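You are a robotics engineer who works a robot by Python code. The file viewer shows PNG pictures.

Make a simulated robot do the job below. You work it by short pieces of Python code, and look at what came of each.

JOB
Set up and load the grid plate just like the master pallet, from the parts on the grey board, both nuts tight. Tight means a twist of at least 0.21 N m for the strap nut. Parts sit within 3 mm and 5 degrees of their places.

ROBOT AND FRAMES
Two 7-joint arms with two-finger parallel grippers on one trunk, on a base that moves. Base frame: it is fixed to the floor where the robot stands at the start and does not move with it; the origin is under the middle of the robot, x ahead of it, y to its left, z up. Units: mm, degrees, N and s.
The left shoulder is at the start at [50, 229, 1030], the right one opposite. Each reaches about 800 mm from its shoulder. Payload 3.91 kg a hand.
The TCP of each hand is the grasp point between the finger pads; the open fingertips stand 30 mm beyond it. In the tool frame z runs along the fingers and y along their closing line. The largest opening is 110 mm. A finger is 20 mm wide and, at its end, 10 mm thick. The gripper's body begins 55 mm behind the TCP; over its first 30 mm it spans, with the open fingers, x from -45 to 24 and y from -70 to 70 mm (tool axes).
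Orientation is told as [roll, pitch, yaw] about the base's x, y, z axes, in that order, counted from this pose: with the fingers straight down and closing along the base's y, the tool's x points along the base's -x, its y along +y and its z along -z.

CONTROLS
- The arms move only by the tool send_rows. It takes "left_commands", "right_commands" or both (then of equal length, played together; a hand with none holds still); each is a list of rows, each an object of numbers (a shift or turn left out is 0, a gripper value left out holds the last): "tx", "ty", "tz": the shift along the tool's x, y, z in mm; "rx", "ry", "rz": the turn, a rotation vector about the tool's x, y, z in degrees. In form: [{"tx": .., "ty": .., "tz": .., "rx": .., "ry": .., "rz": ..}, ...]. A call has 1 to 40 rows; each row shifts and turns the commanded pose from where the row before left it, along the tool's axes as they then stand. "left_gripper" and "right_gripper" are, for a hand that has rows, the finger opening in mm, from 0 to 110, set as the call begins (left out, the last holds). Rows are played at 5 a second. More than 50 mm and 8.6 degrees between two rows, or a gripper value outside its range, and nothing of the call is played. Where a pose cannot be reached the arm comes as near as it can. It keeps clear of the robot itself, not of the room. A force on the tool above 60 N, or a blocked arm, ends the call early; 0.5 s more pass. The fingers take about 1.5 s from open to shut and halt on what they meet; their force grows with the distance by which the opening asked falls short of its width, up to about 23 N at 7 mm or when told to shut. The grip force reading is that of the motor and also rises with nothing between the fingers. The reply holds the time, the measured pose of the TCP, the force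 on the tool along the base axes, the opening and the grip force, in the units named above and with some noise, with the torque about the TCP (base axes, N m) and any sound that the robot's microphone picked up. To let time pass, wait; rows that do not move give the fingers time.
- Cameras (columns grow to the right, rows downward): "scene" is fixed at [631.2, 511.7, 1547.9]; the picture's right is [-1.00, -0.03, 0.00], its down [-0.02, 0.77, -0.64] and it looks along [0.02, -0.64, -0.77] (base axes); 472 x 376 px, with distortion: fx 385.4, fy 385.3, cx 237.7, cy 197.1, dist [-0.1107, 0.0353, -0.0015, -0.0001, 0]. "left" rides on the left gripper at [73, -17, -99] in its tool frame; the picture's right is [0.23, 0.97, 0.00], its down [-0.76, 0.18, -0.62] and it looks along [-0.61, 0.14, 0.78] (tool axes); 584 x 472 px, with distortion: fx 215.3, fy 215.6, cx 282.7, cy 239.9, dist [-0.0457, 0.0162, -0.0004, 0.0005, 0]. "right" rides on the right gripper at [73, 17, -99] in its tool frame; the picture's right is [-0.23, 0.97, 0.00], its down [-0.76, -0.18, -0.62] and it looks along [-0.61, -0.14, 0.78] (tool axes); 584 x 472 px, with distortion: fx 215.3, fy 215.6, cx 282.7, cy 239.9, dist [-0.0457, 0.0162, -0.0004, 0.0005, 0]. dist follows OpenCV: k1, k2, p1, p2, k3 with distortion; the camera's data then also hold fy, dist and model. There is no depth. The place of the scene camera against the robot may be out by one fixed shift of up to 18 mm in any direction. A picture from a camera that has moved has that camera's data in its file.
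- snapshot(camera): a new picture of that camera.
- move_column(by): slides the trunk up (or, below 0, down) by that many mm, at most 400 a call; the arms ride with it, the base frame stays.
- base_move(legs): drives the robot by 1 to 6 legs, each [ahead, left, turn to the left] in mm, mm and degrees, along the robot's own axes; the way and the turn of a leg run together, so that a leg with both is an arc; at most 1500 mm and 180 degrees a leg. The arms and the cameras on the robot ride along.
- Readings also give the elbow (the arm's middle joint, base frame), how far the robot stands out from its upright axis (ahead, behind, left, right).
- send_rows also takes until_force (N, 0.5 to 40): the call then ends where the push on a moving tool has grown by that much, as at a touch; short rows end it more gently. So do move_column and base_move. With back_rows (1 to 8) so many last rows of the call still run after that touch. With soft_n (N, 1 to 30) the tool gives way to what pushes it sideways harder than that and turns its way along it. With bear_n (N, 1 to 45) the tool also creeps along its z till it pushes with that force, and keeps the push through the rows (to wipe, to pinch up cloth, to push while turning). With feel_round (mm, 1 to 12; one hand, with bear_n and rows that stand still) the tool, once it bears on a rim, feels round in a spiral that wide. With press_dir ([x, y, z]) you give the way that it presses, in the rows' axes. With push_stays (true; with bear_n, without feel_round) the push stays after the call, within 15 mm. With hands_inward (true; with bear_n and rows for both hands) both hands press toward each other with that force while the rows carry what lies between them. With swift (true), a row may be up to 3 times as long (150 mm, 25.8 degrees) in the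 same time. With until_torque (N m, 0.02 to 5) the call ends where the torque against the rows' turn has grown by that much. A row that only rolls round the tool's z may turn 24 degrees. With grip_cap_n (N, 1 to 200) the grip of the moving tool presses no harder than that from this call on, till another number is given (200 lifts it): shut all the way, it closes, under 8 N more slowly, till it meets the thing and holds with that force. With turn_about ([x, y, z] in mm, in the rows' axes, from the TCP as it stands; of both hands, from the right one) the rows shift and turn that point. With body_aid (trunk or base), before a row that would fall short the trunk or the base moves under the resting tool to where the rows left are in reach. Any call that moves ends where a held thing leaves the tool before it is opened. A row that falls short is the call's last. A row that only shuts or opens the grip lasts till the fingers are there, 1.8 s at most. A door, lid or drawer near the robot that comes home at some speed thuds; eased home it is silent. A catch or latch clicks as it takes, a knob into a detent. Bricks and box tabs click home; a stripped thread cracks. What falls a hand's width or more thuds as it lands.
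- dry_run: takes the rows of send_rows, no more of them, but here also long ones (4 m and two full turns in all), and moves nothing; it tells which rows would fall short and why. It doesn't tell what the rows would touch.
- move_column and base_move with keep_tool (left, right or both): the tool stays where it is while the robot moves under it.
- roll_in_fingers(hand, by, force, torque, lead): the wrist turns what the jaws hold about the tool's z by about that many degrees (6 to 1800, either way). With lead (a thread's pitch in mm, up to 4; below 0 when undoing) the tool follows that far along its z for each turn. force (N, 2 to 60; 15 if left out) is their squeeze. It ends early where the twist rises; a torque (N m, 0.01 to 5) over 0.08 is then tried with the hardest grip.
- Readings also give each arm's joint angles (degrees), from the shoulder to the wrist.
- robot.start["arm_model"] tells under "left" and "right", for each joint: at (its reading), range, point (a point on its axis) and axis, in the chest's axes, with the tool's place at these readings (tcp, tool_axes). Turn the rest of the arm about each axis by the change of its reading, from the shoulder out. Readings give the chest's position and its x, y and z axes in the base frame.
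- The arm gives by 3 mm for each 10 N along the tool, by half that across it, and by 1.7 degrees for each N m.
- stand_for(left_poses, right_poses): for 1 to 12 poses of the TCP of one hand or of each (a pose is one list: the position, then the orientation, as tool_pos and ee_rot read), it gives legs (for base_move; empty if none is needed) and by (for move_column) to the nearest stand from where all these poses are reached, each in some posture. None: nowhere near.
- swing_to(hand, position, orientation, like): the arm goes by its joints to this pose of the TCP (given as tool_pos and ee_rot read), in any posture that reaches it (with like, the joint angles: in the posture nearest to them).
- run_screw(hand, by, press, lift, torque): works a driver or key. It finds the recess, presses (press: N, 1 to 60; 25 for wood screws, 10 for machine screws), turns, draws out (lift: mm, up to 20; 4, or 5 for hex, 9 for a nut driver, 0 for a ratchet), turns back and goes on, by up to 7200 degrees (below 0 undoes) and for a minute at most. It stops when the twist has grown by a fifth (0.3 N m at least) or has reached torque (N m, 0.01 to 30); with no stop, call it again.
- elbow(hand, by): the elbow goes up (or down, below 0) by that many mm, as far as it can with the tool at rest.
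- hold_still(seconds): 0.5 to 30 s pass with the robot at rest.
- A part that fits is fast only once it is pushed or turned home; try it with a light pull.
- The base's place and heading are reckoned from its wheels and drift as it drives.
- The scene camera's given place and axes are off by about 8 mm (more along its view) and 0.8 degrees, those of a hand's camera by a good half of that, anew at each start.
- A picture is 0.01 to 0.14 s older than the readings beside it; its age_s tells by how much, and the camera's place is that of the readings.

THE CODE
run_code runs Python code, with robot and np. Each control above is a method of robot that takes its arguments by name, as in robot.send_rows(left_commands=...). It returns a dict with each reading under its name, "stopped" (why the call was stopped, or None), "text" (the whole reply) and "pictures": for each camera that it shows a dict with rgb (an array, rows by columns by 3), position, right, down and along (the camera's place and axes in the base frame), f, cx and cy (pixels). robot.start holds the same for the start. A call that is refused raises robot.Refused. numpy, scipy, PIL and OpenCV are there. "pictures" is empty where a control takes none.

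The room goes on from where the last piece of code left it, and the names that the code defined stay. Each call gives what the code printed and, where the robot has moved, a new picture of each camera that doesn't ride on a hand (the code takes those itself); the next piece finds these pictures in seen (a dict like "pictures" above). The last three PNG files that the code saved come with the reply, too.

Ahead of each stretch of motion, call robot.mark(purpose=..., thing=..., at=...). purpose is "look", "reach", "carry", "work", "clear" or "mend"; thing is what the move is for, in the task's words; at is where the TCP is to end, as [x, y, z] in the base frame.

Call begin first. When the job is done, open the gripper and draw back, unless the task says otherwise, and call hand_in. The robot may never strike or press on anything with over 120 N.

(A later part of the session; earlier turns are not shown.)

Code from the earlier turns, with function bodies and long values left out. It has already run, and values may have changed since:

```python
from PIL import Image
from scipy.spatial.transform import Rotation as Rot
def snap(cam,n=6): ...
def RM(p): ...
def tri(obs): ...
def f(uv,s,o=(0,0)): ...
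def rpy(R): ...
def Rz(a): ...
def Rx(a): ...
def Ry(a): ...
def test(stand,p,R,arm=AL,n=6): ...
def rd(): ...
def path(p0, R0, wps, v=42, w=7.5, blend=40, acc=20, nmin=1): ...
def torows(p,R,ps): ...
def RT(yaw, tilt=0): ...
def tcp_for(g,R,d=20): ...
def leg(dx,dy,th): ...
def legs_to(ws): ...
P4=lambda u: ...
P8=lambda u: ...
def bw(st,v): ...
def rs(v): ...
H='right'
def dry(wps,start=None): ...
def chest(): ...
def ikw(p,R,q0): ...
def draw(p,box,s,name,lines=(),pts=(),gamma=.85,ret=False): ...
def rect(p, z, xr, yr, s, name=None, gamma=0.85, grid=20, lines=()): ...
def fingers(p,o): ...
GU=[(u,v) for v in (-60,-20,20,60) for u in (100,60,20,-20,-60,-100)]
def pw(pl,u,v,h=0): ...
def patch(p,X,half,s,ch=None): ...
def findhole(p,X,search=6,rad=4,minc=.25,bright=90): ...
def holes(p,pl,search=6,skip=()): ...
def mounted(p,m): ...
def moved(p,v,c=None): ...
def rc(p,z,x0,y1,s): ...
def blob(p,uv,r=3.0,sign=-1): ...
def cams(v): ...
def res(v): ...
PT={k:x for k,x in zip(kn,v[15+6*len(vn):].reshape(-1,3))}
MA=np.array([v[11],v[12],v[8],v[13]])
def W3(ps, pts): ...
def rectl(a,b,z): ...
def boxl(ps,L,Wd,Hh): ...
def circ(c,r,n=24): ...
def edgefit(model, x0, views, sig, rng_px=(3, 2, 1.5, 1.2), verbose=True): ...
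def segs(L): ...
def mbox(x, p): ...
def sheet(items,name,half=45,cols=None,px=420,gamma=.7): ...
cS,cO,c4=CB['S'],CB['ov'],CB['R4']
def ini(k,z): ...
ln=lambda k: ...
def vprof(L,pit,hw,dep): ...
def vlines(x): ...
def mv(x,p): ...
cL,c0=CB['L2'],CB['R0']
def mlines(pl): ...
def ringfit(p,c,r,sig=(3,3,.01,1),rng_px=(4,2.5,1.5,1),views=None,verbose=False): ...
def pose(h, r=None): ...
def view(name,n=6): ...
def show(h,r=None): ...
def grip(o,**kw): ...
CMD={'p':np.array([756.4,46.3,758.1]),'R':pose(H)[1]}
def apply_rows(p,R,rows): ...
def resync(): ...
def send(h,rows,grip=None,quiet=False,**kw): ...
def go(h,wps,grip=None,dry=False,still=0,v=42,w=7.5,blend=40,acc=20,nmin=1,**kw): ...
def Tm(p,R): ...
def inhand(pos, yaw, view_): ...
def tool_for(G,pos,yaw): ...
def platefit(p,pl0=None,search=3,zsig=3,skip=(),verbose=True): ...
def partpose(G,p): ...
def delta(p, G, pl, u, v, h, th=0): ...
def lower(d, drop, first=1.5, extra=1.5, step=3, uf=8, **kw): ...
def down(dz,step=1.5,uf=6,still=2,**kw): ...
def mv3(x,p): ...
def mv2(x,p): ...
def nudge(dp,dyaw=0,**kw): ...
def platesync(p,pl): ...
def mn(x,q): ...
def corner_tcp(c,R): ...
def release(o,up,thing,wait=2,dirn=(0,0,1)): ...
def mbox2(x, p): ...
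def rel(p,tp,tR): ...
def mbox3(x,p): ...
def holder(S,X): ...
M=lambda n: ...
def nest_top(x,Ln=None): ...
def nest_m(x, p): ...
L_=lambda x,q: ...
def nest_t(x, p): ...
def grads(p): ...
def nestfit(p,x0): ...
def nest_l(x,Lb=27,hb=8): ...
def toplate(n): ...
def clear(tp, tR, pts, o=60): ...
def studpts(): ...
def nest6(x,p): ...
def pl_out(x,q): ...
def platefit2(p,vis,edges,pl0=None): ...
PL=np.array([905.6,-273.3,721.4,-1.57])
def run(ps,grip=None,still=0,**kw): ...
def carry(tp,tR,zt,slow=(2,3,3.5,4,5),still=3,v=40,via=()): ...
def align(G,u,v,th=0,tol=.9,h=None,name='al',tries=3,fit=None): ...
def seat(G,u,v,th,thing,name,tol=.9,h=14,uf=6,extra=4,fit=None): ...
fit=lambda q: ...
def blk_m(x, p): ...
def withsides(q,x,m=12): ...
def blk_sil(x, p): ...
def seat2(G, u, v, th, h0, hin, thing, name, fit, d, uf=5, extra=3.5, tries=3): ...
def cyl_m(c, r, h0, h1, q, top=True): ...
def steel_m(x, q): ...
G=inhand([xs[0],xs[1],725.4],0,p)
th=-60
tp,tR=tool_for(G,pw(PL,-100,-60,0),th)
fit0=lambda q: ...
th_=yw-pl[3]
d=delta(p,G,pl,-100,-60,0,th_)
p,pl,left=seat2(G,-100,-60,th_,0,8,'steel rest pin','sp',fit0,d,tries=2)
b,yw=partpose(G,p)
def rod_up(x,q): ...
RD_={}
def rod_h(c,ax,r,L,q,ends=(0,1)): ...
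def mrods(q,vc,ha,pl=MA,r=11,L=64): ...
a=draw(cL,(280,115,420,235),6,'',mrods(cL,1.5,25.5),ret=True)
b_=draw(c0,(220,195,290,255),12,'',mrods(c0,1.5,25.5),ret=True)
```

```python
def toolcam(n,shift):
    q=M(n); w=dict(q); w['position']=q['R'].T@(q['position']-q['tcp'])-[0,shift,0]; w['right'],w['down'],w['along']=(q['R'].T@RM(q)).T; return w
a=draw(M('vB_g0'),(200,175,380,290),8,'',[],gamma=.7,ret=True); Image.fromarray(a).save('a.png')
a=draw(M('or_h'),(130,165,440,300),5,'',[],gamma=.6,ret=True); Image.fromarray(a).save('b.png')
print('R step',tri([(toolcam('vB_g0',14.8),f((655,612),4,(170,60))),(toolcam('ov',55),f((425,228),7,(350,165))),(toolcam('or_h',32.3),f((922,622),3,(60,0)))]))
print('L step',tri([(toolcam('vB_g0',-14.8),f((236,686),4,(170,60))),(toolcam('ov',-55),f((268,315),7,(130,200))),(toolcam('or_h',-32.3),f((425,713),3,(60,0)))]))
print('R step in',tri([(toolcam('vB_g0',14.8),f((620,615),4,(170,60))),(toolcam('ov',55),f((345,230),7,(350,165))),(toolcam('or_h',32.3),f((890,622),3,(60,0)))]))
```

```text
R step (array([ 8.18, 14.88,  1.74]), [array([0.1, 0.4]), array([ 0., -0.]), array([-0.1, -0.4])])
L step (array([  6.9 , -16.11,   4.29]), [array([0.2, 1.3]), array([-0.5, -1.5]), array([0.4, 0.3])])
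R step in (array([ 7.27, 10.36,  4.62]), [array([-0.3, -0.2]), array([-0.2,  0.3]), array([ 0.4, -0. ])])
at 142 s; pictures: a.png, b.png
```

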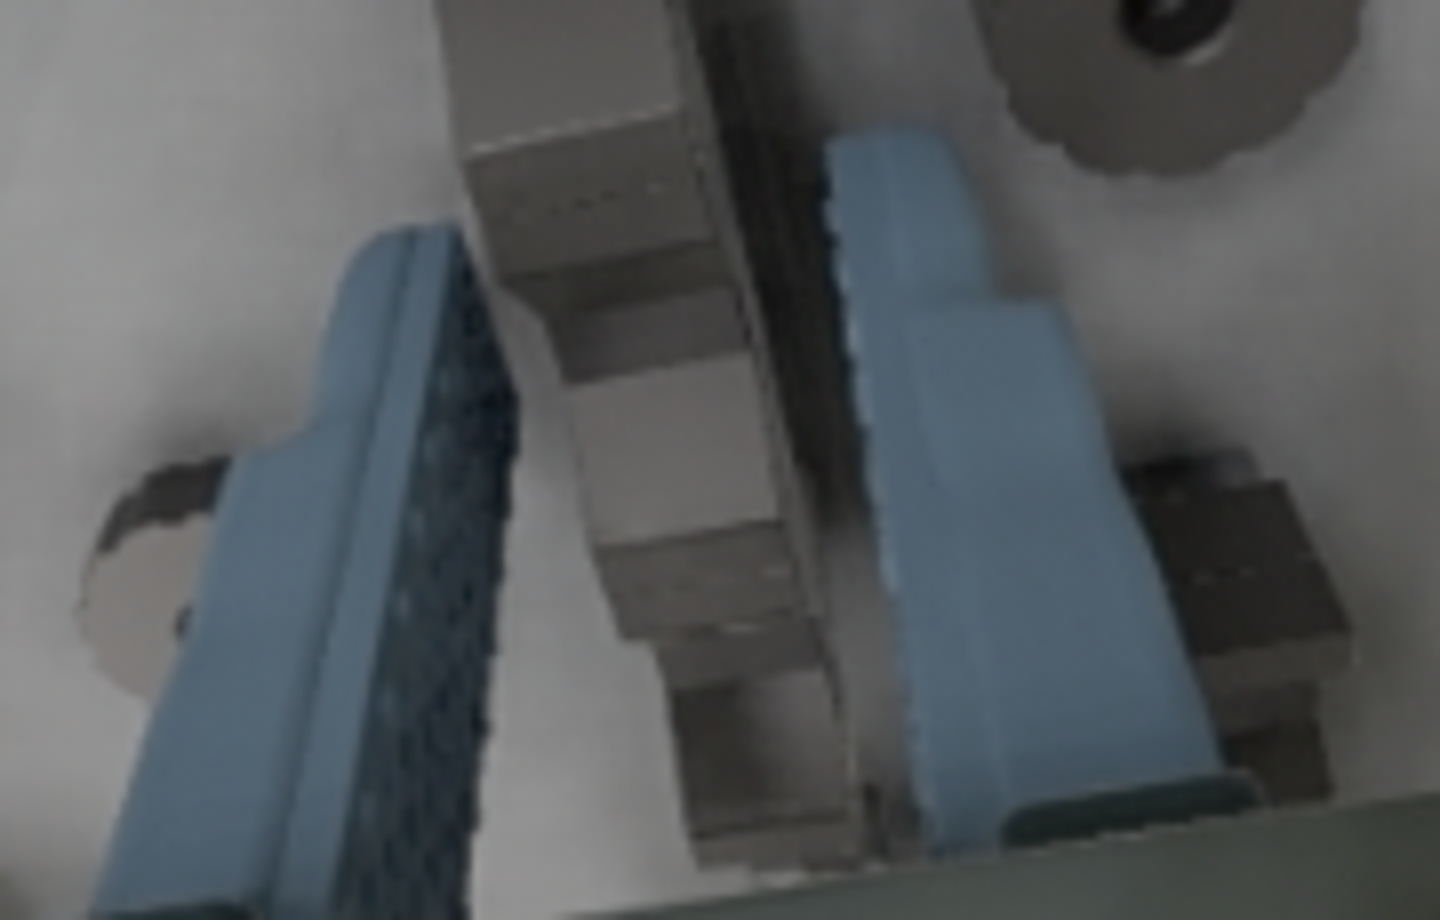

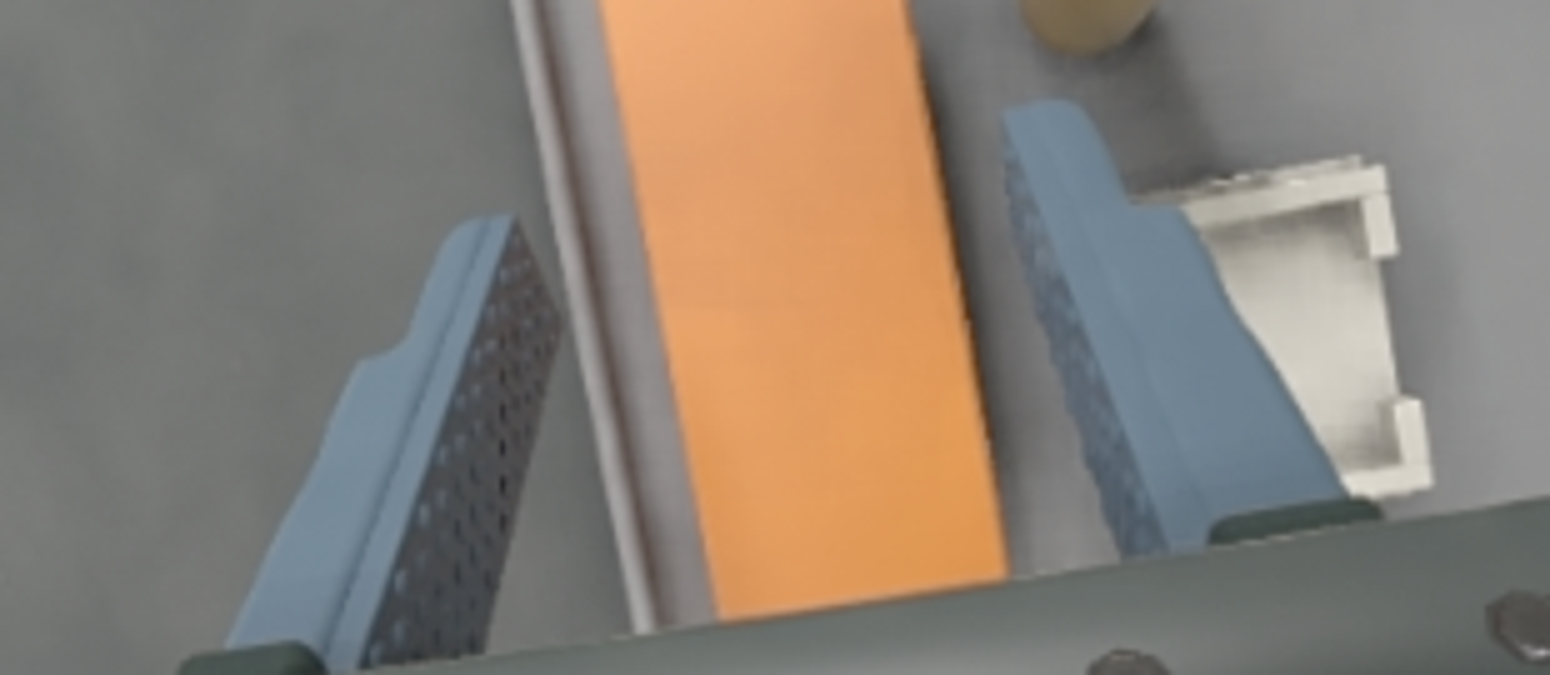

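```python
def cylpts(c,r,z0,z1,st=6): return np.vstack([circ([c[0],c[1],z],r,12) for z in np.linspace(z0,z1,max(2,int((z1-z0)/st)+1))]+[[[c[0],c[1],z1]]])
def boxpts(x,L,Wd,st=5):
    A,B=np.meshgrid(np.linspace(-L/2,L/2,int(L/st)+2),np.linspace(-Wd/2,Wd/2,int(Wd/st)+2)); return W3(x[:4],np.c_[A.ravel(),B.ravel(),0*A.ravel()])
PP=lambda u,v,h,t=0:[*pw(PL,u,v,h),PL[3]+t]
OBS={'stud1':cylpts(pw(PL,8,0),4,721,781.6),'stud2':cylpts(pw(PL,-128,0),4,721,781.6),'steel':cylpts(pw(PL,-100,-60),9,721,767),
'orange':boxpts(PP(-60,57,22),108,46),'n1':boxpts(PP(80,-60,28),48,36),'n2':boxpts(PP(100,0,16,90),48,36),'n3':boxpts(PP(40,60,16),48,36),
'flats':np.vstack([boxpts(PP(-60+u,v,22.7),w_,16,3) for u,w_ in((-51,5),(-18,9),(18,9),(51,5)) for v in(-20,20)]),
'cylA':cylpts(RD_['cylA'],11,713,777.5),'cylB':cylpts(RD_['cylB'],11,713,777.5),'cylC':cylpts(RD_['cylC'],11,713,777.5),
'green':cylpts([621.3,50.6],8,713,745.5),'red':cylpts([934.6,44.4],8,713,745.5),'blue':cylpts([890.5,45],8,713,745.5),'yellow':cylpts([846.4,45.6],8,713,745.5),
'blkB':boxpts([765.5,158.5,733,105.5],40,28),'blkC':boxpts([938.5,231,733,-7.7],40,28),
'master':np.vstack([boxpts([*pw(MA,-60,0,58),MA[3]],165,30,8),boxpts([*pw(MA,0,0,29),MA[3]],260,160,10),cylpts(pw(MA,-100,-60),9,721,767)]),
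'table':boxpts([800,0,714,0],800,800,12)}
def hboxes(o): return np.array([([-24,-70,-125],[24,70,-55]),([-48,-20,-110],[-24,20,-55]),([-10,o/2,-55],[10,o/2+15,4]),([-10,-o/2-15,-55],[10,-o/2,4]),([-10,o/2,4],[10,o/2+10,30]),([-10,-o/2-10,4],[10,-o/2,30]),([55,-3,-125],[95,37,-82]),([-45,-45,-235],[45,45,-125])],float)
def pclear(ps,o,skip=(),n=4):
    B=hboxes(o); out={}
    for k,pts in OBS.items():
        if k in skip: continue
        m=1e9
        for tp,tR in ps:
            L=((pts-tp)@tR)[None]; dd=np.linalg.norm(np.maximum(np.maximum(B[:,0,None]-L,L-B[:,1,None]),0),axis=2).min(1)
            if dd.min()<m: m=dd.min(); j=dd.argmin()
        out[k]=(round(float(m),1),int(j))
    return sorted(out.items(),key=lambda a:a[1])[:n]
def dense(wps,start=None,blend=30): p,R=start or (CMD['p'],CMD['R']); return path(p,R,wps,v=8,w=2,blend=blend,acc=8)
def rod_pick(k,yaw):
    R=RT(yaw,-45); c=np.array([*RD_[k][:2],745.3]); dr=np.array([np.cos(np.radians(yaw)),np.sin(np.radians(yaw)),0])
    return corner_tcp(c+8.5*dr+[0,0,.5],R),R
def rod_place(u,vc=1.5,h=0):
    R=RT(90+PL[3],45); return corner_tcp(pw(PL,u,vc+.5,25.5-8.5+h),R),R
resync()
for k,u in (('cylA',-96),('cylC',-60),('cylB',-24)):
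    for yaw in (75,90,105):
        a,Ra=rod_pick(k,yaw); b,Rb=rod_place(u)
        w1=[(CMD['p']+[0,0,60],CMD['R']),(a+[0,-20,90],Ra),(a,Ra)]; w2=[(a+[0,0,85],Ra),(b+[0,0,85],Rb),(b,Rb)]
        print(k,yaw,pclear([(a,Ra)],36,[k]),end=' ')
        rows=torows(CMD['p'],CMD['R'],path(CMD['p'],CMD['R'],w1,v=90,w=15,acc=90)+path(a,Ra,w2,v=90,w=15,acc=90)); print(robot.dry_run(right_commands=rows)['text'][:150], ikw(a,Ra,rd()['right_joint angles'])[0])
    print('  place',pclear([(b,Rb)],26),ikw(b,Rb,rd()['right_joint angles']))
```

```text
cylA 75 [('master', (1.5, 6)), ('table', (18.3, 5)), ('orange', (55.1, 0)), ('stud2', (63.2, 6))] every row is in reach [  98.48  144.   -114.26  100.87  -63.14   38.94  124.44]
cylA 90 [('master', (13.9, 6)), ('table', (17.7, 4)), ('orange', (25.8, 6)), ('stud2', (31.6, 6))] every row is in reach [ 112.21  142.79 -111.12   90.58  -65.94   61.49  110.77]
cylA 105 [('orange', (7.4, 6)), ('table', (18.3, 5)), ('stud2', (26.8, 6)), ('flats', (31.5, 6))] every row is in reach [ 111.83  135.14 -112.63   79.64  -58.39   72.36   94.58]
  place [('flats', (3.0, 5)), ('stud2', (3.7, 2)), ('orange', (19.1, 3)), ('table', (24.4, 4))] (array([  74.61,  115.35, -110.08,   80.07, -106.9 ,   92.1 ,  141.63]), np.float64(0.0035600450924759535))
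cylC 75 [('green', (10.8, 6)), ('blkB', (15.0, 5)), ('table', (17.8, 5)), ('cylA', (93.8, 7))] every row is in reach [ 156.15  141.39 -137.57  109.44 -124.5    64.38  168.74]
cylC 90 [('blkB', (12.5, 5)), ('table', (17.9, 4)), ('green', (46.5, 6)), ('cylA', (67.2, 6))] every row is in reach [ 109.05  111.95 -126.95  101.28  -80.35   30.36  151.47]
cylC 105 [('blkB', (10.7, 5)), ('table', (17.8, 5)), ('cylA', (51.5, 6)), ('green', (53.8, 0))] every row is in reach [ 112.44  108.45 -129.29   91.29  -57.73   40.9   120.06]
  place [('flats', (3.0, 4)), ('orange', (19.1, 3)), ('table', (24.4, 4)), ('stud2', (36.5, 2))] (array([  75.72,  110.02, -111.81,   68.18, -105.38,   89.97,  135.22]), np.float64(0.0061273479676138155))
cylB 75 [('table', (18.1, 4)), ('blue', (20.6, 4)), ('red', (31.9, 5)), ('orange', (42.9, 6))] every row is in reach [ 123.12  118.03 -122.67   57.93  -60.82   53.65  115.36]
cylB 90 [('table', (17.7, 4)), ('red', (26.9, 5)), ('blue', (27.5, 4)), ('orange', (39.5, 6))] every row is in reach [ 133.25  108.02 -137.45   36.51  -46.35   69.31   91.92]
cylB 105 [('table', (18.2, 5)), ('red', (20.3, 5)), ('blue', (32.7, 4)), ('orange', (41.4, 6))] right hand would fall short: row 6, 7, 8 (row 6: the arm is stretched; short by 23.0 mm and 4.0 degrees; another posture of the arm reaches the last p [ 167.    106.99 -144.     20.23  -72.32   86.59   78.65]
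  place [('flats', (3.0, 4)), ('stud1', (3.7, 3)), ('orange', (19.1, 2)), ('table', (24.4, 4))] (array([  77.38,  103.08, -116.2 ,   53.6 , -101.72,   86.82,  127.7 ]), np.float64(0.05825435068318634))
at 142 s; pictures: scene
```

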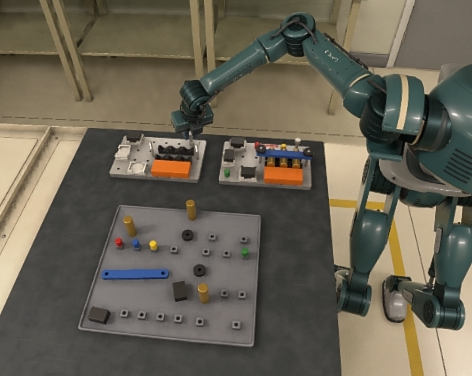

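```python
release(28,32,'steel rest pin')
p=view('sp_r'); pl=fit0(p); b=pw(pl,-100,-60)
draw(p,(150,100,400,290),4,'b.png',[circ(b+[0,0,45.4],9),circ(b,8)],gamma=.9)
a,Ra=rod_pick('cylA',93); hov=a-Ra[:,2]*28+[0,0,8]
wps=[(CMD['p']+[0,15,38],CMD['R']),(a+[0,-42,75],Ra@Ry(12)),(hov,Ra)]
print(pclear(dense(wps),38,['steel']))
robot.mark(purpose='reach',thing='brass rod',at=a)
go(H,wps,grip=38,still=2,blend=30)
p=view('rA_h')
xr=edgefit(rod_up,[*RD_['cylA'][:2],777.3,11,64],[p],[3,3,2,.01,.01],rng_px=(5,3,2,1.5,1))
draw(p,(100,20,480,300),3,'a.png',[np.array(s) for s in rod_up(xr,p)]+fingers(p,38),gamma=.9)
def boxl3(tp,tR,a,b):
    a,b=np.array(a),np.array(b); return [tp+l@tR.T for l in boxl([*((a+b)/2)[:2],a[2],0],*(b-a))]
S6=dict(cS,rgb=snap('scene',6)['rgb']); draw(S6,(140,90,260,230),7,'c.png',[l for B in hboxes(38) for l in boxl3(p['tcp'],p['R'],*B)],gamma=.7)
```

```text
[('cylA', (11.4, 5)), ('stud2', (27.0, 6)), ('master', (36.0, 6)), ('orange', (38.5, 6))]
t 147.6 pos [766.88 -99.3  786.77] read [768.0, -98.6, 787.3] rot [ -0.23 -45.24  93.06] F [-0.4, -0.7, -0.3] T [-0.02, -0.02, -0.01] open 37.8 grip 0.0 
  q [109.4, 143.1, -106.6, 89.1, -62.4, 66.9, 107.1] elb [510.4, -368.6, 951.0] chz 1034.0 stop None
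  err [-0.97  0.4  -0.97] [ 0.25 -0.15 -0.1 ] 
[767.11 -53.58 778.06  11.    64.  ] n 95 med 0.21
at 148 s; pictures: scene, b.png, a.png, c.png
```

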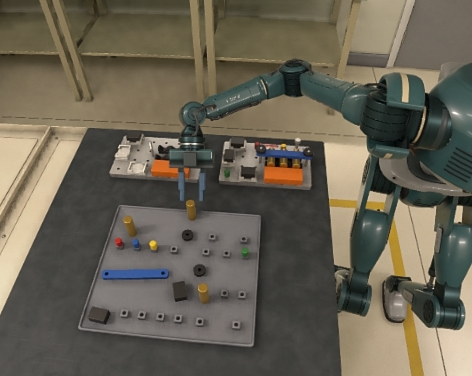

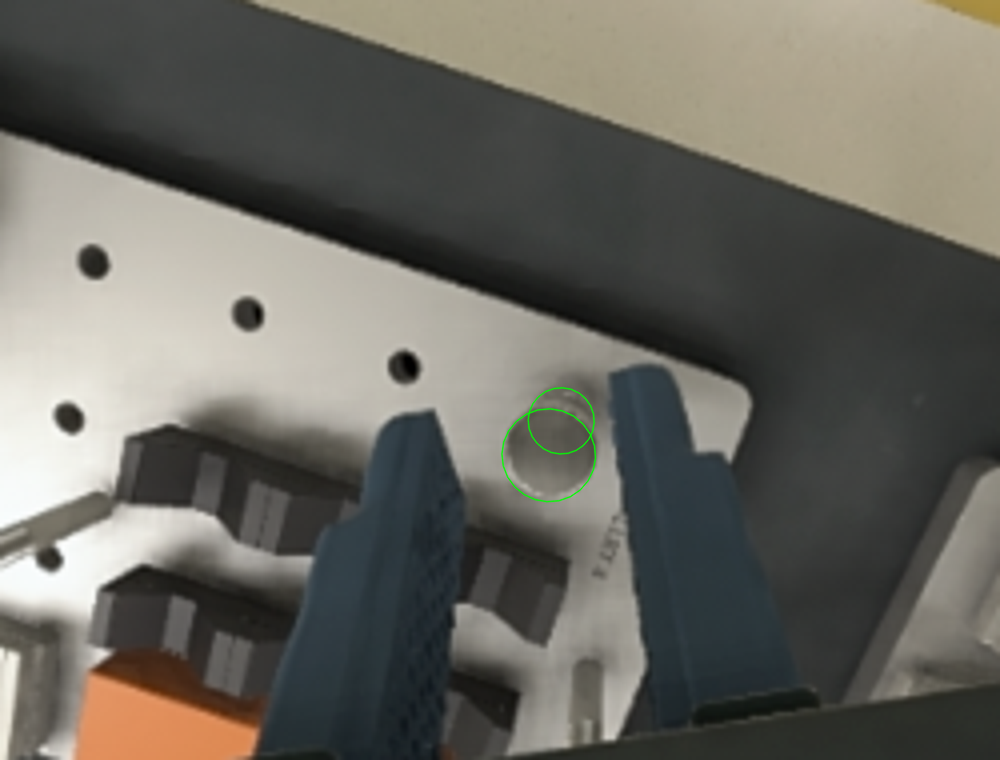

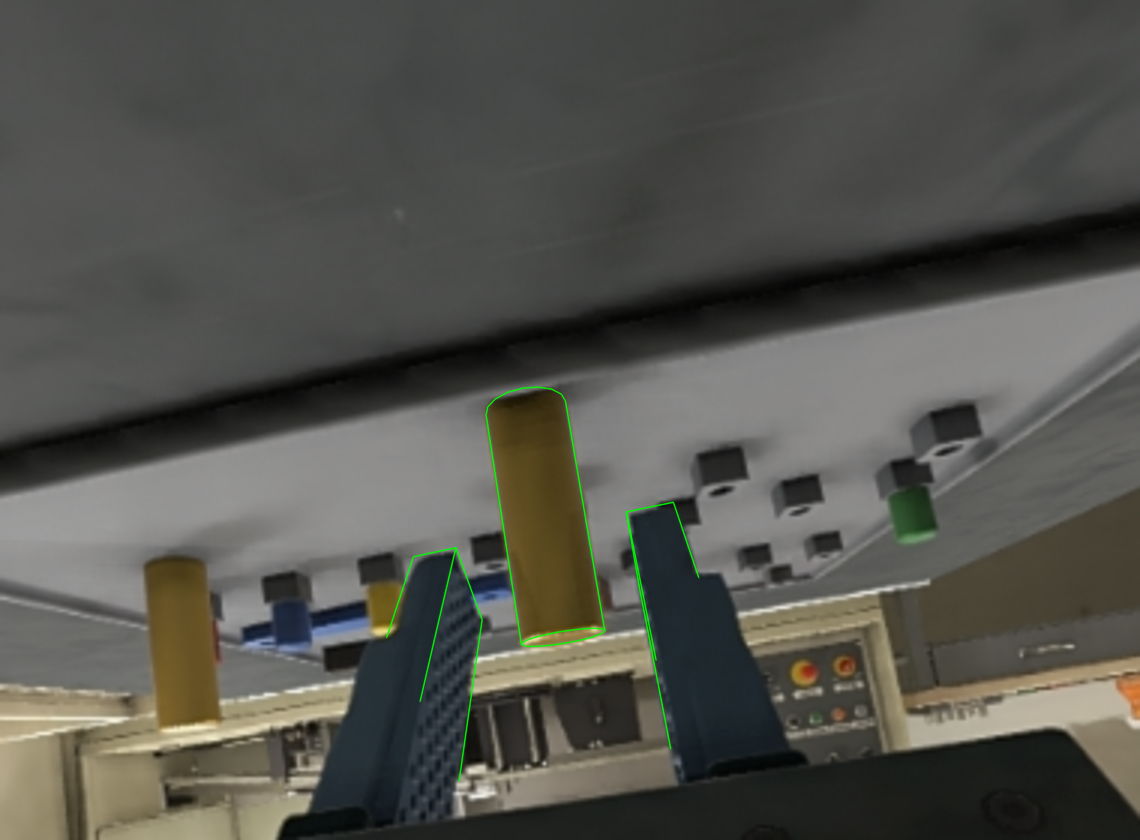

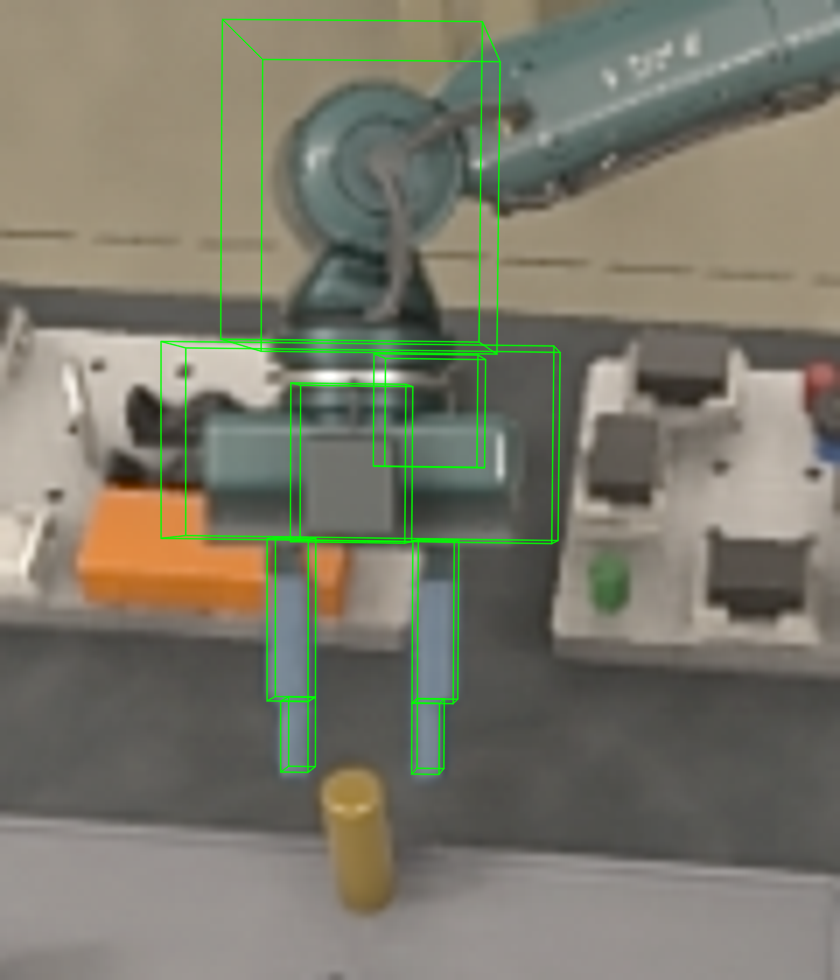

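```python
xr=edgefit(rod_up,[766.5,-60.2,777.3,10.6,62.5],[p],[3,.01,2,1,3],rng_px=(3,2,1.5,1))
def rod_tcp(c,R):
    dr=R[:,2]*[1,1,0]; dr/=np.linalg.norm(dr); return corner_tcp(np.array(c)+8.5*dr+[0,0,.5],R)
RL=xr[4]
go(H,[rel(p,rod_tcp([xr[0],xr[1],xr[2]-RL/2],Ra),Ra)],grip=30,still=2,acc=10)
p=view('rA_g0'); x2=edgefit(rod_up,xr,[p],[3,3,2,.01,.01],rng_px=(4,3,2,1.5,1))
print('rod centre in tool',p['R'].T@(x2[:3]-[0,0,RL/2]-p['tcp']))
draw(p,(200,100,380,290),5,'a.png',[np.array(s) for s in rod_up(x2,p)]+fingers(p,30),gamma=.8)
```

```text
[766.67 -60.2  779.    10.55  61.79] n 92 med 0.19
  shift [  0.82  19.34 -24.03] turn [-0.25  0.15  0.1 ]
t 148.7 pos [767.22 -79.77 762.67] read [767.3, -79.3, 763.7] rot [  0.05 -45.31  92.91] F [0.8, -0.2, -0.2] T [-0.02, -0.04, 0.01] open 29.8 grip 0.0 
  q [111.8, 141.4, -110.9, 88.8, -63.8, 63.6, 107.5] elb [515.6, -363.9, 939.6] chz 1031.5 stop None
  err [-1.45  0.59 -1.04] [ 0.56 -0.1  -0.16] 
[766.89 -61.35 779.42  10.55  61.79] n 115 med 0.14
rod centre in tool [-2.89 -0.62 23.04]
at 149 s; pictures: scene, a.png
```

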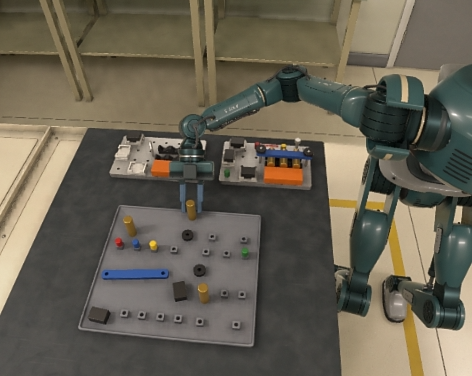

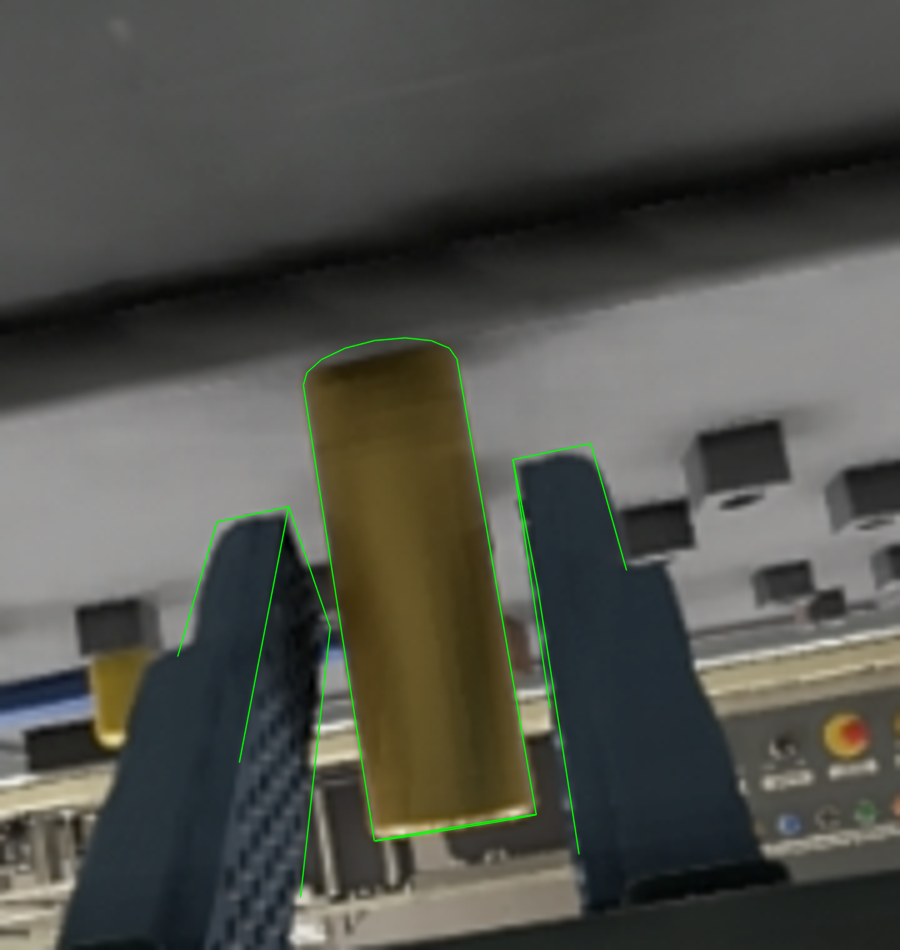

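```python
grip(0)
p=view('rA_g1'); resync()
RL=64
def rodG(p,x): # frame: origin at the rod's centre; y along the rod (toward its top), z = up when lying
    c=np.array([x[0],x[1],x[2]-RL/2]); yv=np.array([0,0,1.]); zv=-p['R'][:,2]*[1,1,0]; zv/=np.linalg.norm(zv); xv=np.cross(yv,zv)
    return np.linalg.inv(Tm(p['tcp'],p['R']))@Tm(c,np.c_[xv,yv,zv])
x2=edgefit(rod_up,x2,[p],[3,3,2,.01,.01],rng_px=(2,1.5,1))
G=rodG(p,x2); print(G)
G[1,3]=-.3
tp,tR=tool_for(G,pw(PL,-96,0,25.5),PL[3]); print(tp,rpy(tR),pclear([(tp,tR)],26))
def rod_carry(tp,tR,k,h=32):
    p0,R0=CMD['p'],CMD['R']
    wps=[(p0+[0,0,80],R0),(tp+[0,0,88],tR),(tp+[0,0,h],tR)]
    ds=dense(wps,blend=25); print('hand',pclear(ds,21,[k]))
    m=1e9
    for a,b in ds:
        T=Tm(a,b)@G
        for kk,pts in OBS.items():
            if kk in (k,'table'): continue
            L=(pts-T[:3,3])@T[:3,:3]; dd=np.hypot(np.maximum(np.hypot(L[:,0],L[:,2])-11,0),np.maximum(abs(L[:,1])-32,0)).min()
            if dd<m: m,mk=dd,kk
    print('rod',m,mk); assert m>6
    go(H,wps,still=3,blend=25,acc=12)
robot.mark(purpose='carry',thing='brass rod',at=tp)
rod_carry(tp,tR,'cylA',h=20)
p=view('rA_p'); pl=platefit(p,search=4); print(list(p['holes']))
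def rodlines(p,G):
    T=Tm(p['tcp'],p['R'])@G; return [np.array(s) for s in rod_h(T[:3,3],T[:3,1],10.8,RL,p)]
draw(p,(100,20,480,300),3,'a.png',[circ(pw(pl,u,v),4) for u,v in GU]+rodlines(p,G),gamma=.9)
```

```text
t 149.3 pos [767.18 -78.57 762.39] read [767.3, -78.9, 764.0] rot [ -0.15 -44.64  93.1 ] F [0.3, -0.4, 0.5] T [0.04, -0.05, 0.02] open 21.5 grip 22.7 
  q [111.4, 141.2, -110.8, 89.0, -64.1, 63.4, 108.0] elb [517.4, -362.3, 941.4] chz 1031.5 stop None
  err [-1.49  1.78 -1.32] [-0.1  -0.28 -0.11] 
[766.92 -57.55 778.85  10.55  61.79] n 87 med 0.23
[[ 0.   -0.7   0.71 -4.03]
 [-1.   -0.    0.   -0.81]
 [-0.   -0.71 -0.7  25.82]
 [ 0.    0.    0.    1.  ]]
[ 809.77 -255.13  767.91] [ 0.16 45.36 88.65] [('stud2', (3.9, 2)), ('flats', (4.4, 5)), ('orange', (20.3, 3)), ('table', (25.7, 5))]
hand [('stud2', (7.2, 4)), ('flats', (18.9, 5)), ('master', (24.6, 6)), ('orange', (25.0, 6))]
rod 12.715180560345857 orange
t 153.8 pos [ 812.79 -256.74  787.16] read [812.9, -255.6, 786.7] rot [ 0.78 44.8  89.2 ] F [-0.7, -0.7, -2.1] T [0.05, 0.0, 0.02] open 21.5 grip 23.2 
  q [55.8, 115.4, -99.5, 80.7, -98.0, 86.9, 140.8] elb [612.8, -262.6, 1092.2] chz 1030.0 stop None
  err [ 3.01 -1.62 -0.75] [0.56 0.43 0.1 ] 
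plate [ 906.07 -273.85  722.04   -1.6 ] n 6 med px 0.03
[(20, -60), (-20, -60), (-60, -60), (20, -20), (60, 20), (20, 20)]
at 154 s; pictures: scene, a.png
```

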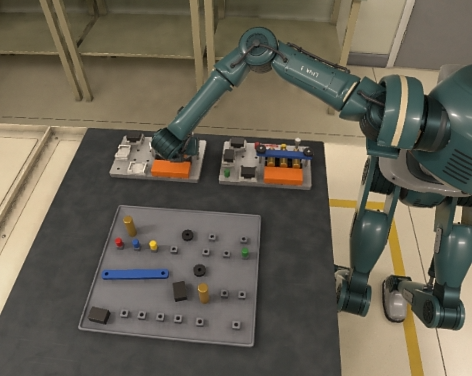

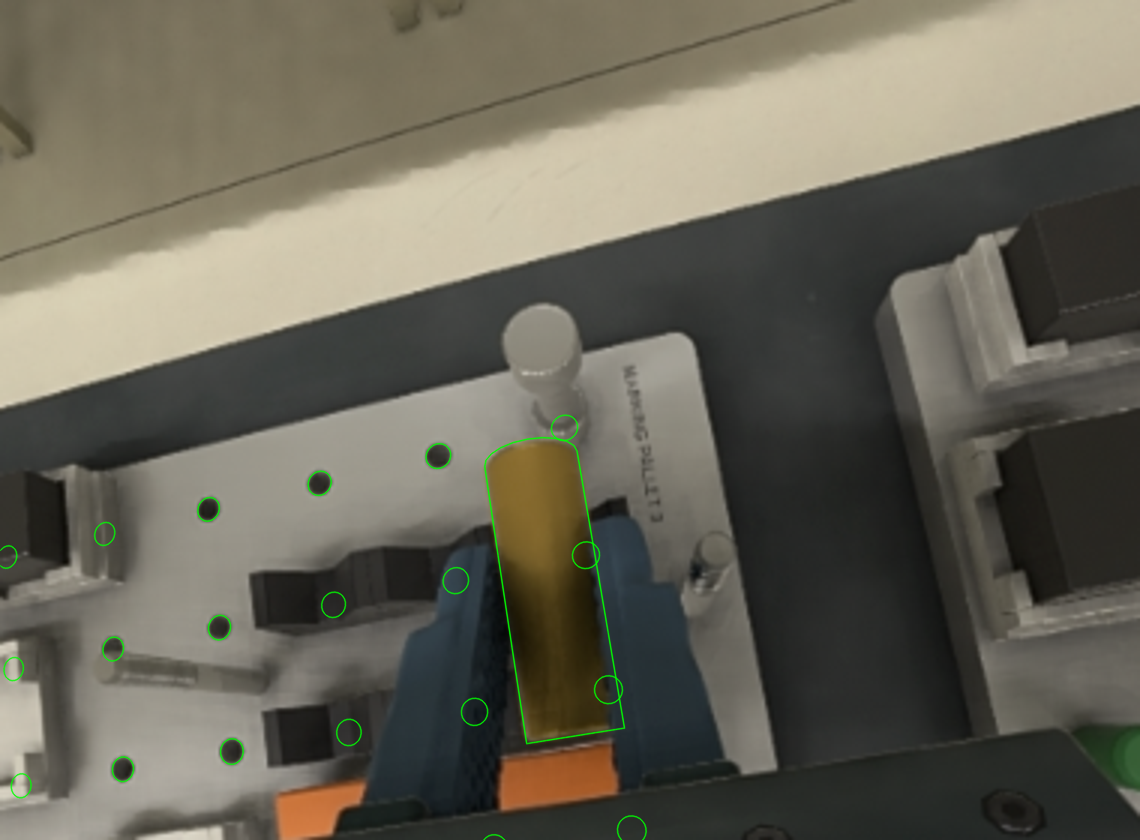

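```python
def rodfit(p,G,sig=(1.5,2,.01,3,.01,1.5)):
    T=Tm(p['tcp'],p['R'])@G
    def m(x,q):
        c=T[:3,3]+T[:3,:3]@x[:3]; ax=T[:3,:3]@Rx(x[3])@Rz(x[4])@[0,1,0]; s=rod_h(c,ax,10.9,x[5],q)
        # sides only where the fingers do not hide them
        return [(a,a+(b-a)*.25) for a,b in s[:2]]+s[2:]
    x=edgefit(m,[0,0,0,0,0,RL],[p],sig,rng_px=(3,2,1.5,1)); return x
x=rodfit(p,G)
G=G@Tm([0,x[1],0],np.eye(3))
def orange_edge(p,pl):
    return edgefit(lambda x,q: segs([pw(pl,UO-7,x[0],22),pw(pl,UO+7,x[0],22)]),[34.2],[p],[2],rng_px=(2,1.5,1))[0]
UO=-96; ve=orange_edge(p,pl)
d=delta(p,G,pl,-96,0,25.5+10)
go(H,[d],still=2,quiet=True)
p=view('rA_p2'); pl=platefit(p,search=4); T=Tm(p['tcp'],p['R'])@G; print('rod in plate frame',Rz(-pl[3])@(T[:3,3]-pl[:3]),np.degrees(Rot.from_matrix(Rz(-pl[3])@T[:3,:3]).as_rotvec()))
draw(p,(220,130,360,290),6,'a.png',rodlines(p,G)+[([pw(pl,-114,ve,22),pw(pl,-6,ve,22)],(255,0,255))],gamma=.8)
```

```text
[ 0.24  0.38 -0.    3.88 -0.   64.43] n 39 med 0.1
[33.41] n 6 med 0.1
  shift [-2.55  0.74 -8.61] turn [-0.56 -0.43 -0.14]
plate [ 905.96 -274.46  722.17   -1.61] n 7 med px 0.04
rod in plate frame [-96.81   0.44  35.55] [ 0.11 -0.14  0.16]
at 155 s; pictures: scene, a.png
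```

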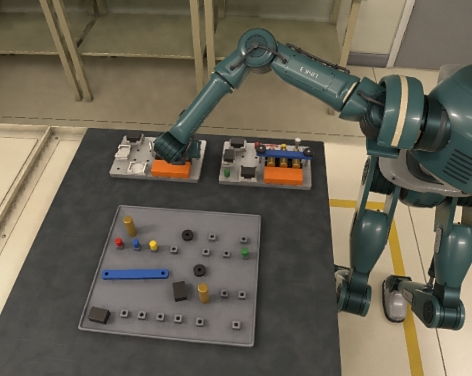

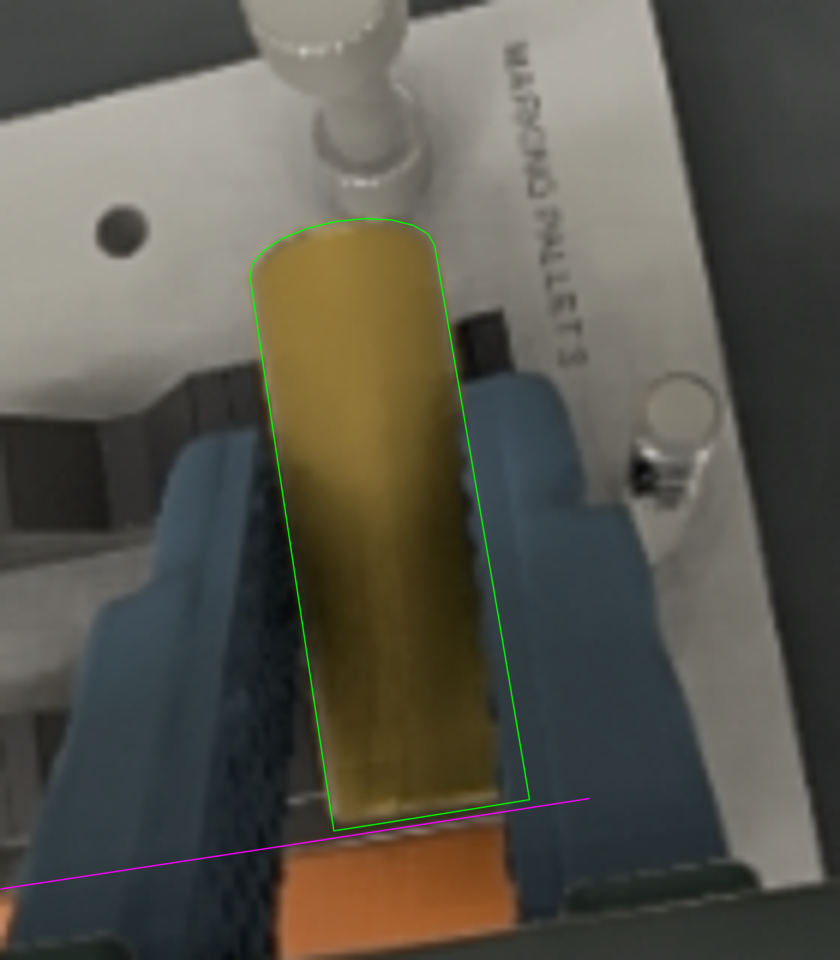

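```python
def rod_down(du,dv,dz,extra=3.5):
    p0,R=CMD['p'],CMD['R']; Q=Rz(PL[3]); ps=[]
    zs=np.arange(2.5,dz+extra+.1,2.); 
    for z in zs:
        t=np.clip((z-(dz-6.5))/4,0,1); ps.append((p0+Q@[du,dv*t,0]-[0,0,z],R))
    return send(H,torows(p0,R,ps)+[{}]*2,until_force=6)
robot.mark(purpose='work',thing='brass rod',at=CMD['p']-[0,0,10])
rod_down(.6,2.0,10)
p=view('rA_s'); pl=platefit(p,search=4); T=Tm(p['tcp'],p['R'])@G; print('rod in plate frame',Rz(-pl[3])@(T[:3,3]-pl[:3]))
draw(p,(220,130,360,290),6,'a.png',[],gamma=.8)
```

```text
t 156.3 pos [ 810.89 -254.81  768.27] read [810.8, -253.0, 767.2] rot [-0.19 45.47 88.41] F [-0.2, -1.7, 2.0] T [-0.03, 0.0, 0.0] open 21.5 grip 23.1 
  q [55.5, 113.1, -102.1, 80.4, -97.8, 84.6, 143.5] elb [618.2, -253.7, 1087.4] chz 1030.0 stop None
  err [ 3.01 -2.4   1.47] [0.44 0.19 0.15] 
plate [ 907.21 -275.52  722.57   -1.65] n 7 med px 0.04
rod in plate frame [-96.47   2.74  24.73]
at 156 s; pictures: scene, a.png
```

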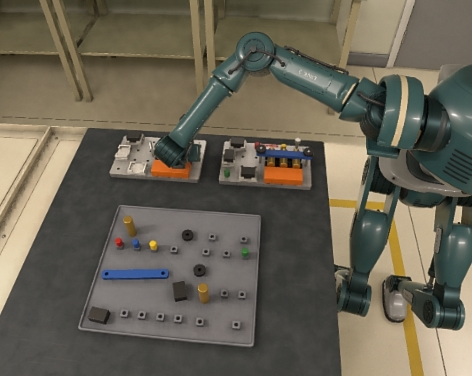

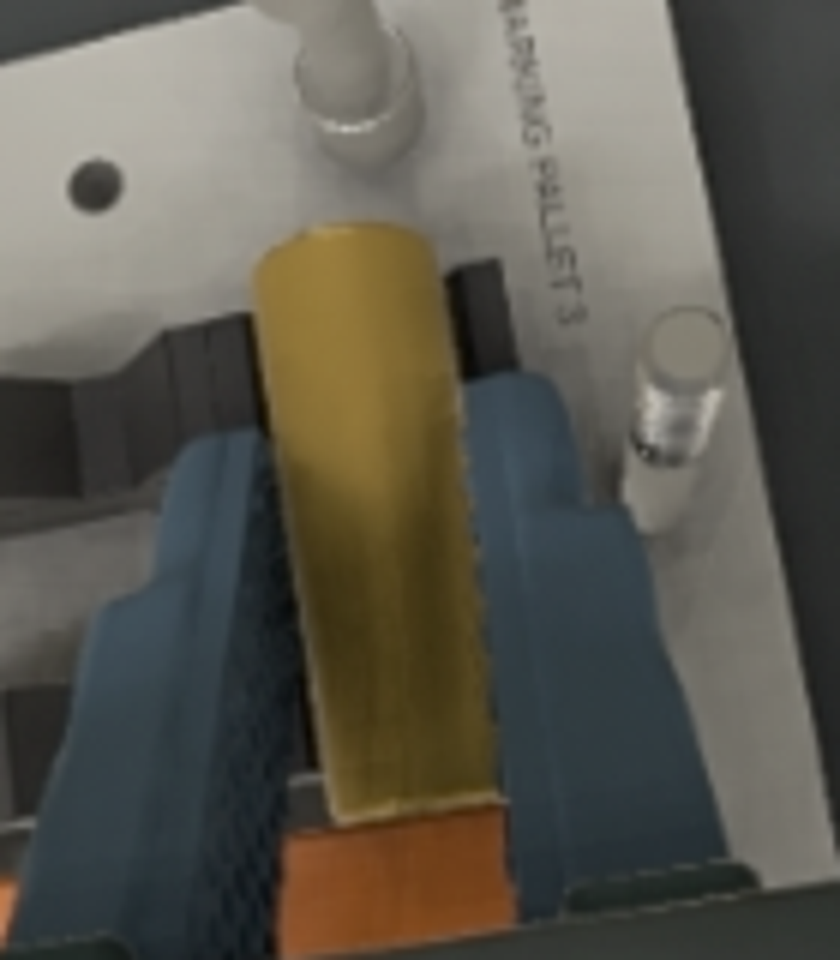

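```python
def rodpts(u): return np.array([pw(PL,u+11*np.cos(a),v,25+11*np.sin(a)) for v in np.arange(-30,35,4) for a in np.linspace(-.5,np.pi+.5,13)])
del OBS['cylA']; 
release(26,40,'brass rod',dirn=(0,.4,.92))
OBS['rod1']=rodpts(-96)
p=view('rA_r'); pl=platefit(p,search=4); platesync(p,pl)
def lyingfit(p,pl,u):
    m=lambda x,q: rod_h(pw(pl,x[0],x[1],x[2]),Rz(pl[3]+x[3])@[0,1,0],x[4],x[5],q)
    x=edgefit(m,[u,2,25,0,10.9,64],[p],[1,2,1,1,.1,1],rng_px=(2.5,1.5,1)); return x,[np.array(s) for s in m(x,p)]
x,Ls=lyingfit(p,pl,-96); draw(p,(180,60,400,290),4,'b.png',Ls,gamma=.8)
def rod_reach(k,yaw):
    a,Ra=rod_pick(k,yaw); a=a+[0,0,1.5]; hov=a-Ra[:,2]*28+[0,0,8]; dr=Ra[:,2]*[1,1,0]/.707
    wps=[(CMD['p']+[0,25,40],CMD['R']),(a-42*dr+[0,0,80],Ra@Ry(12)),(hov,Ra)]
    c=pclear(dense(wps),38); print(c)
    robot.mark(purpose='reach',thing='brass rod',at=a)
    return wps,Ra,c
wps,Ra,c=rod_reach('cylC',95)
```

```text
plate [ 906.39 -273.89  721.88   -1.52] n 7 med px 0.03
  synced [ 809.26 -237.73  802.58]
[-96.53   3.19  25.09   0.09  11.05  63.7 ] n 83 med 0.12
[('cylC', (11.4, 5)), ('stud2', (13.0, 4)), ('rod1', (28.0, 5)), ('blkB', (31.7, 5))]
at 159 s; pictures: scene, b.png
```

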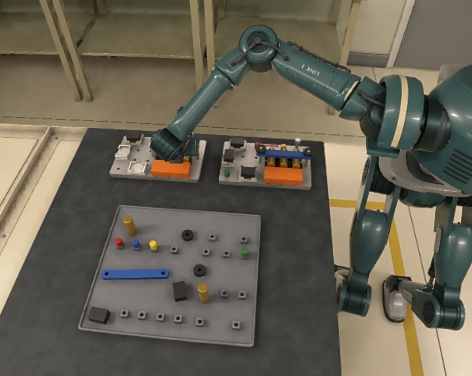

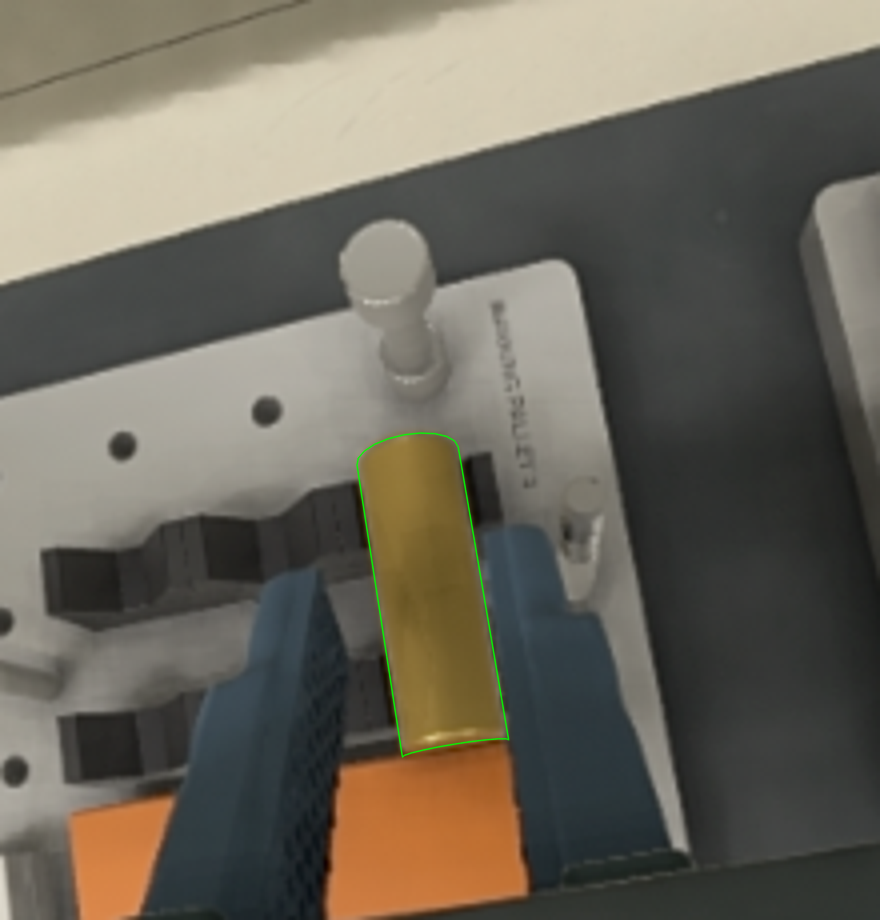

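```python
def rod_grab(k,wps,Ra,nm):
    go(H,wps,grip=38,still=2,blend=30)
    p=view(nm+'_h'); dr=Ra[:,2]*[1,1,0]/.707; sd=np.cross([0,0,1],dr); c0_=np.array([*RD_[k][:2],778.3])
    m=lambda x,q: rod_up([*(c0_+sd*x[0]+dr*x[1]+[0,0,x[2]]),10.7,64],q)
    x=edgefit(m,[0,0,0],[p],[3,.5,2],rng_px=(5,3,2,1.5,1)); c=c0_+sd*x[0]+dr*x[1]+[0,0,x[2]]
    draw(p,(130,40,450,300),3,'a.png',[np.array(s) for s in m(x,p)]+fingers(p,38),gamma=.9)
    assert abs(x[0])<4 and abs(x[2])<4
    go(H,[rel(p,rod_tcp(c-[0,0,32],Ra),Ra)],grip=30,still=2,acc=10)
    p=view(nm+'_g0'); x2=edgefit(rod_up,[*c,10.7,64],[p],[3,3,2,.01,.01],rng_px=(4,3,2,1.5,1))
    e=p['R'].T@(x2[:3]-[0,0,32]-p['tcp']); print('rod centre in tool',e)
    draw(p,(200,100,380,290),4,'b.png',[np.array(s) for s in rod_up(x2,p)]+fingers(p,30),gamma=.8)
    return p,x2,e
p,x2,e=rod_grab('cylC',wps,Ra,'rC')
```

```text
t 162.2 pos [713.7  130.11 788.33] read [712.9, 130.6, 788.1] rot [ -0.13 -44.67  94.9 ] F [0.2, 0.2, -0.4] T [0.02, -0.02, 0.01] open 38.3 grip 0.0 
  q [85.3, 112.1, -105.8, 101.6, -60.8, 31.5, 135.4] elb [620.2, -261.3, 1028.4] chz 1024.2 stop None
  err [ 2.59 -0.39 -0.91] [-0.33 -0.12 -0.2 ] 
[-1.42  3.49  0.49] n 103 med 0.2
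  shift [ -3.2   23.72 -26.9 ] turn [0.32 0.12 0.2 ]
t 163.4 pos [709.48 152.24 759.56] read [709.8, 154.0, 761.0] rot [ -0.26 -45.04  95.05] F [0.0, 0.2, -0.1] T [-0.02, 0.01, 0.0] open 30.2 grip 0.1 
  q [85.5, 106.5, -110.8, 98.3, -57.7, 25.8, 133.0] elb [628.7, -234.5, 1020.9] chz 1024.2 stop None
  err [ 1.57 -1.98 -2.79] [-0.27 -0.3  -0.34] 
[706.84 171.1  777.97  10.87  64.  ] n 125 med 0.12
rod centre in tool [-3.82  1.07 23.05]
at 163 s; pictures: scene, a.png, b.png
```

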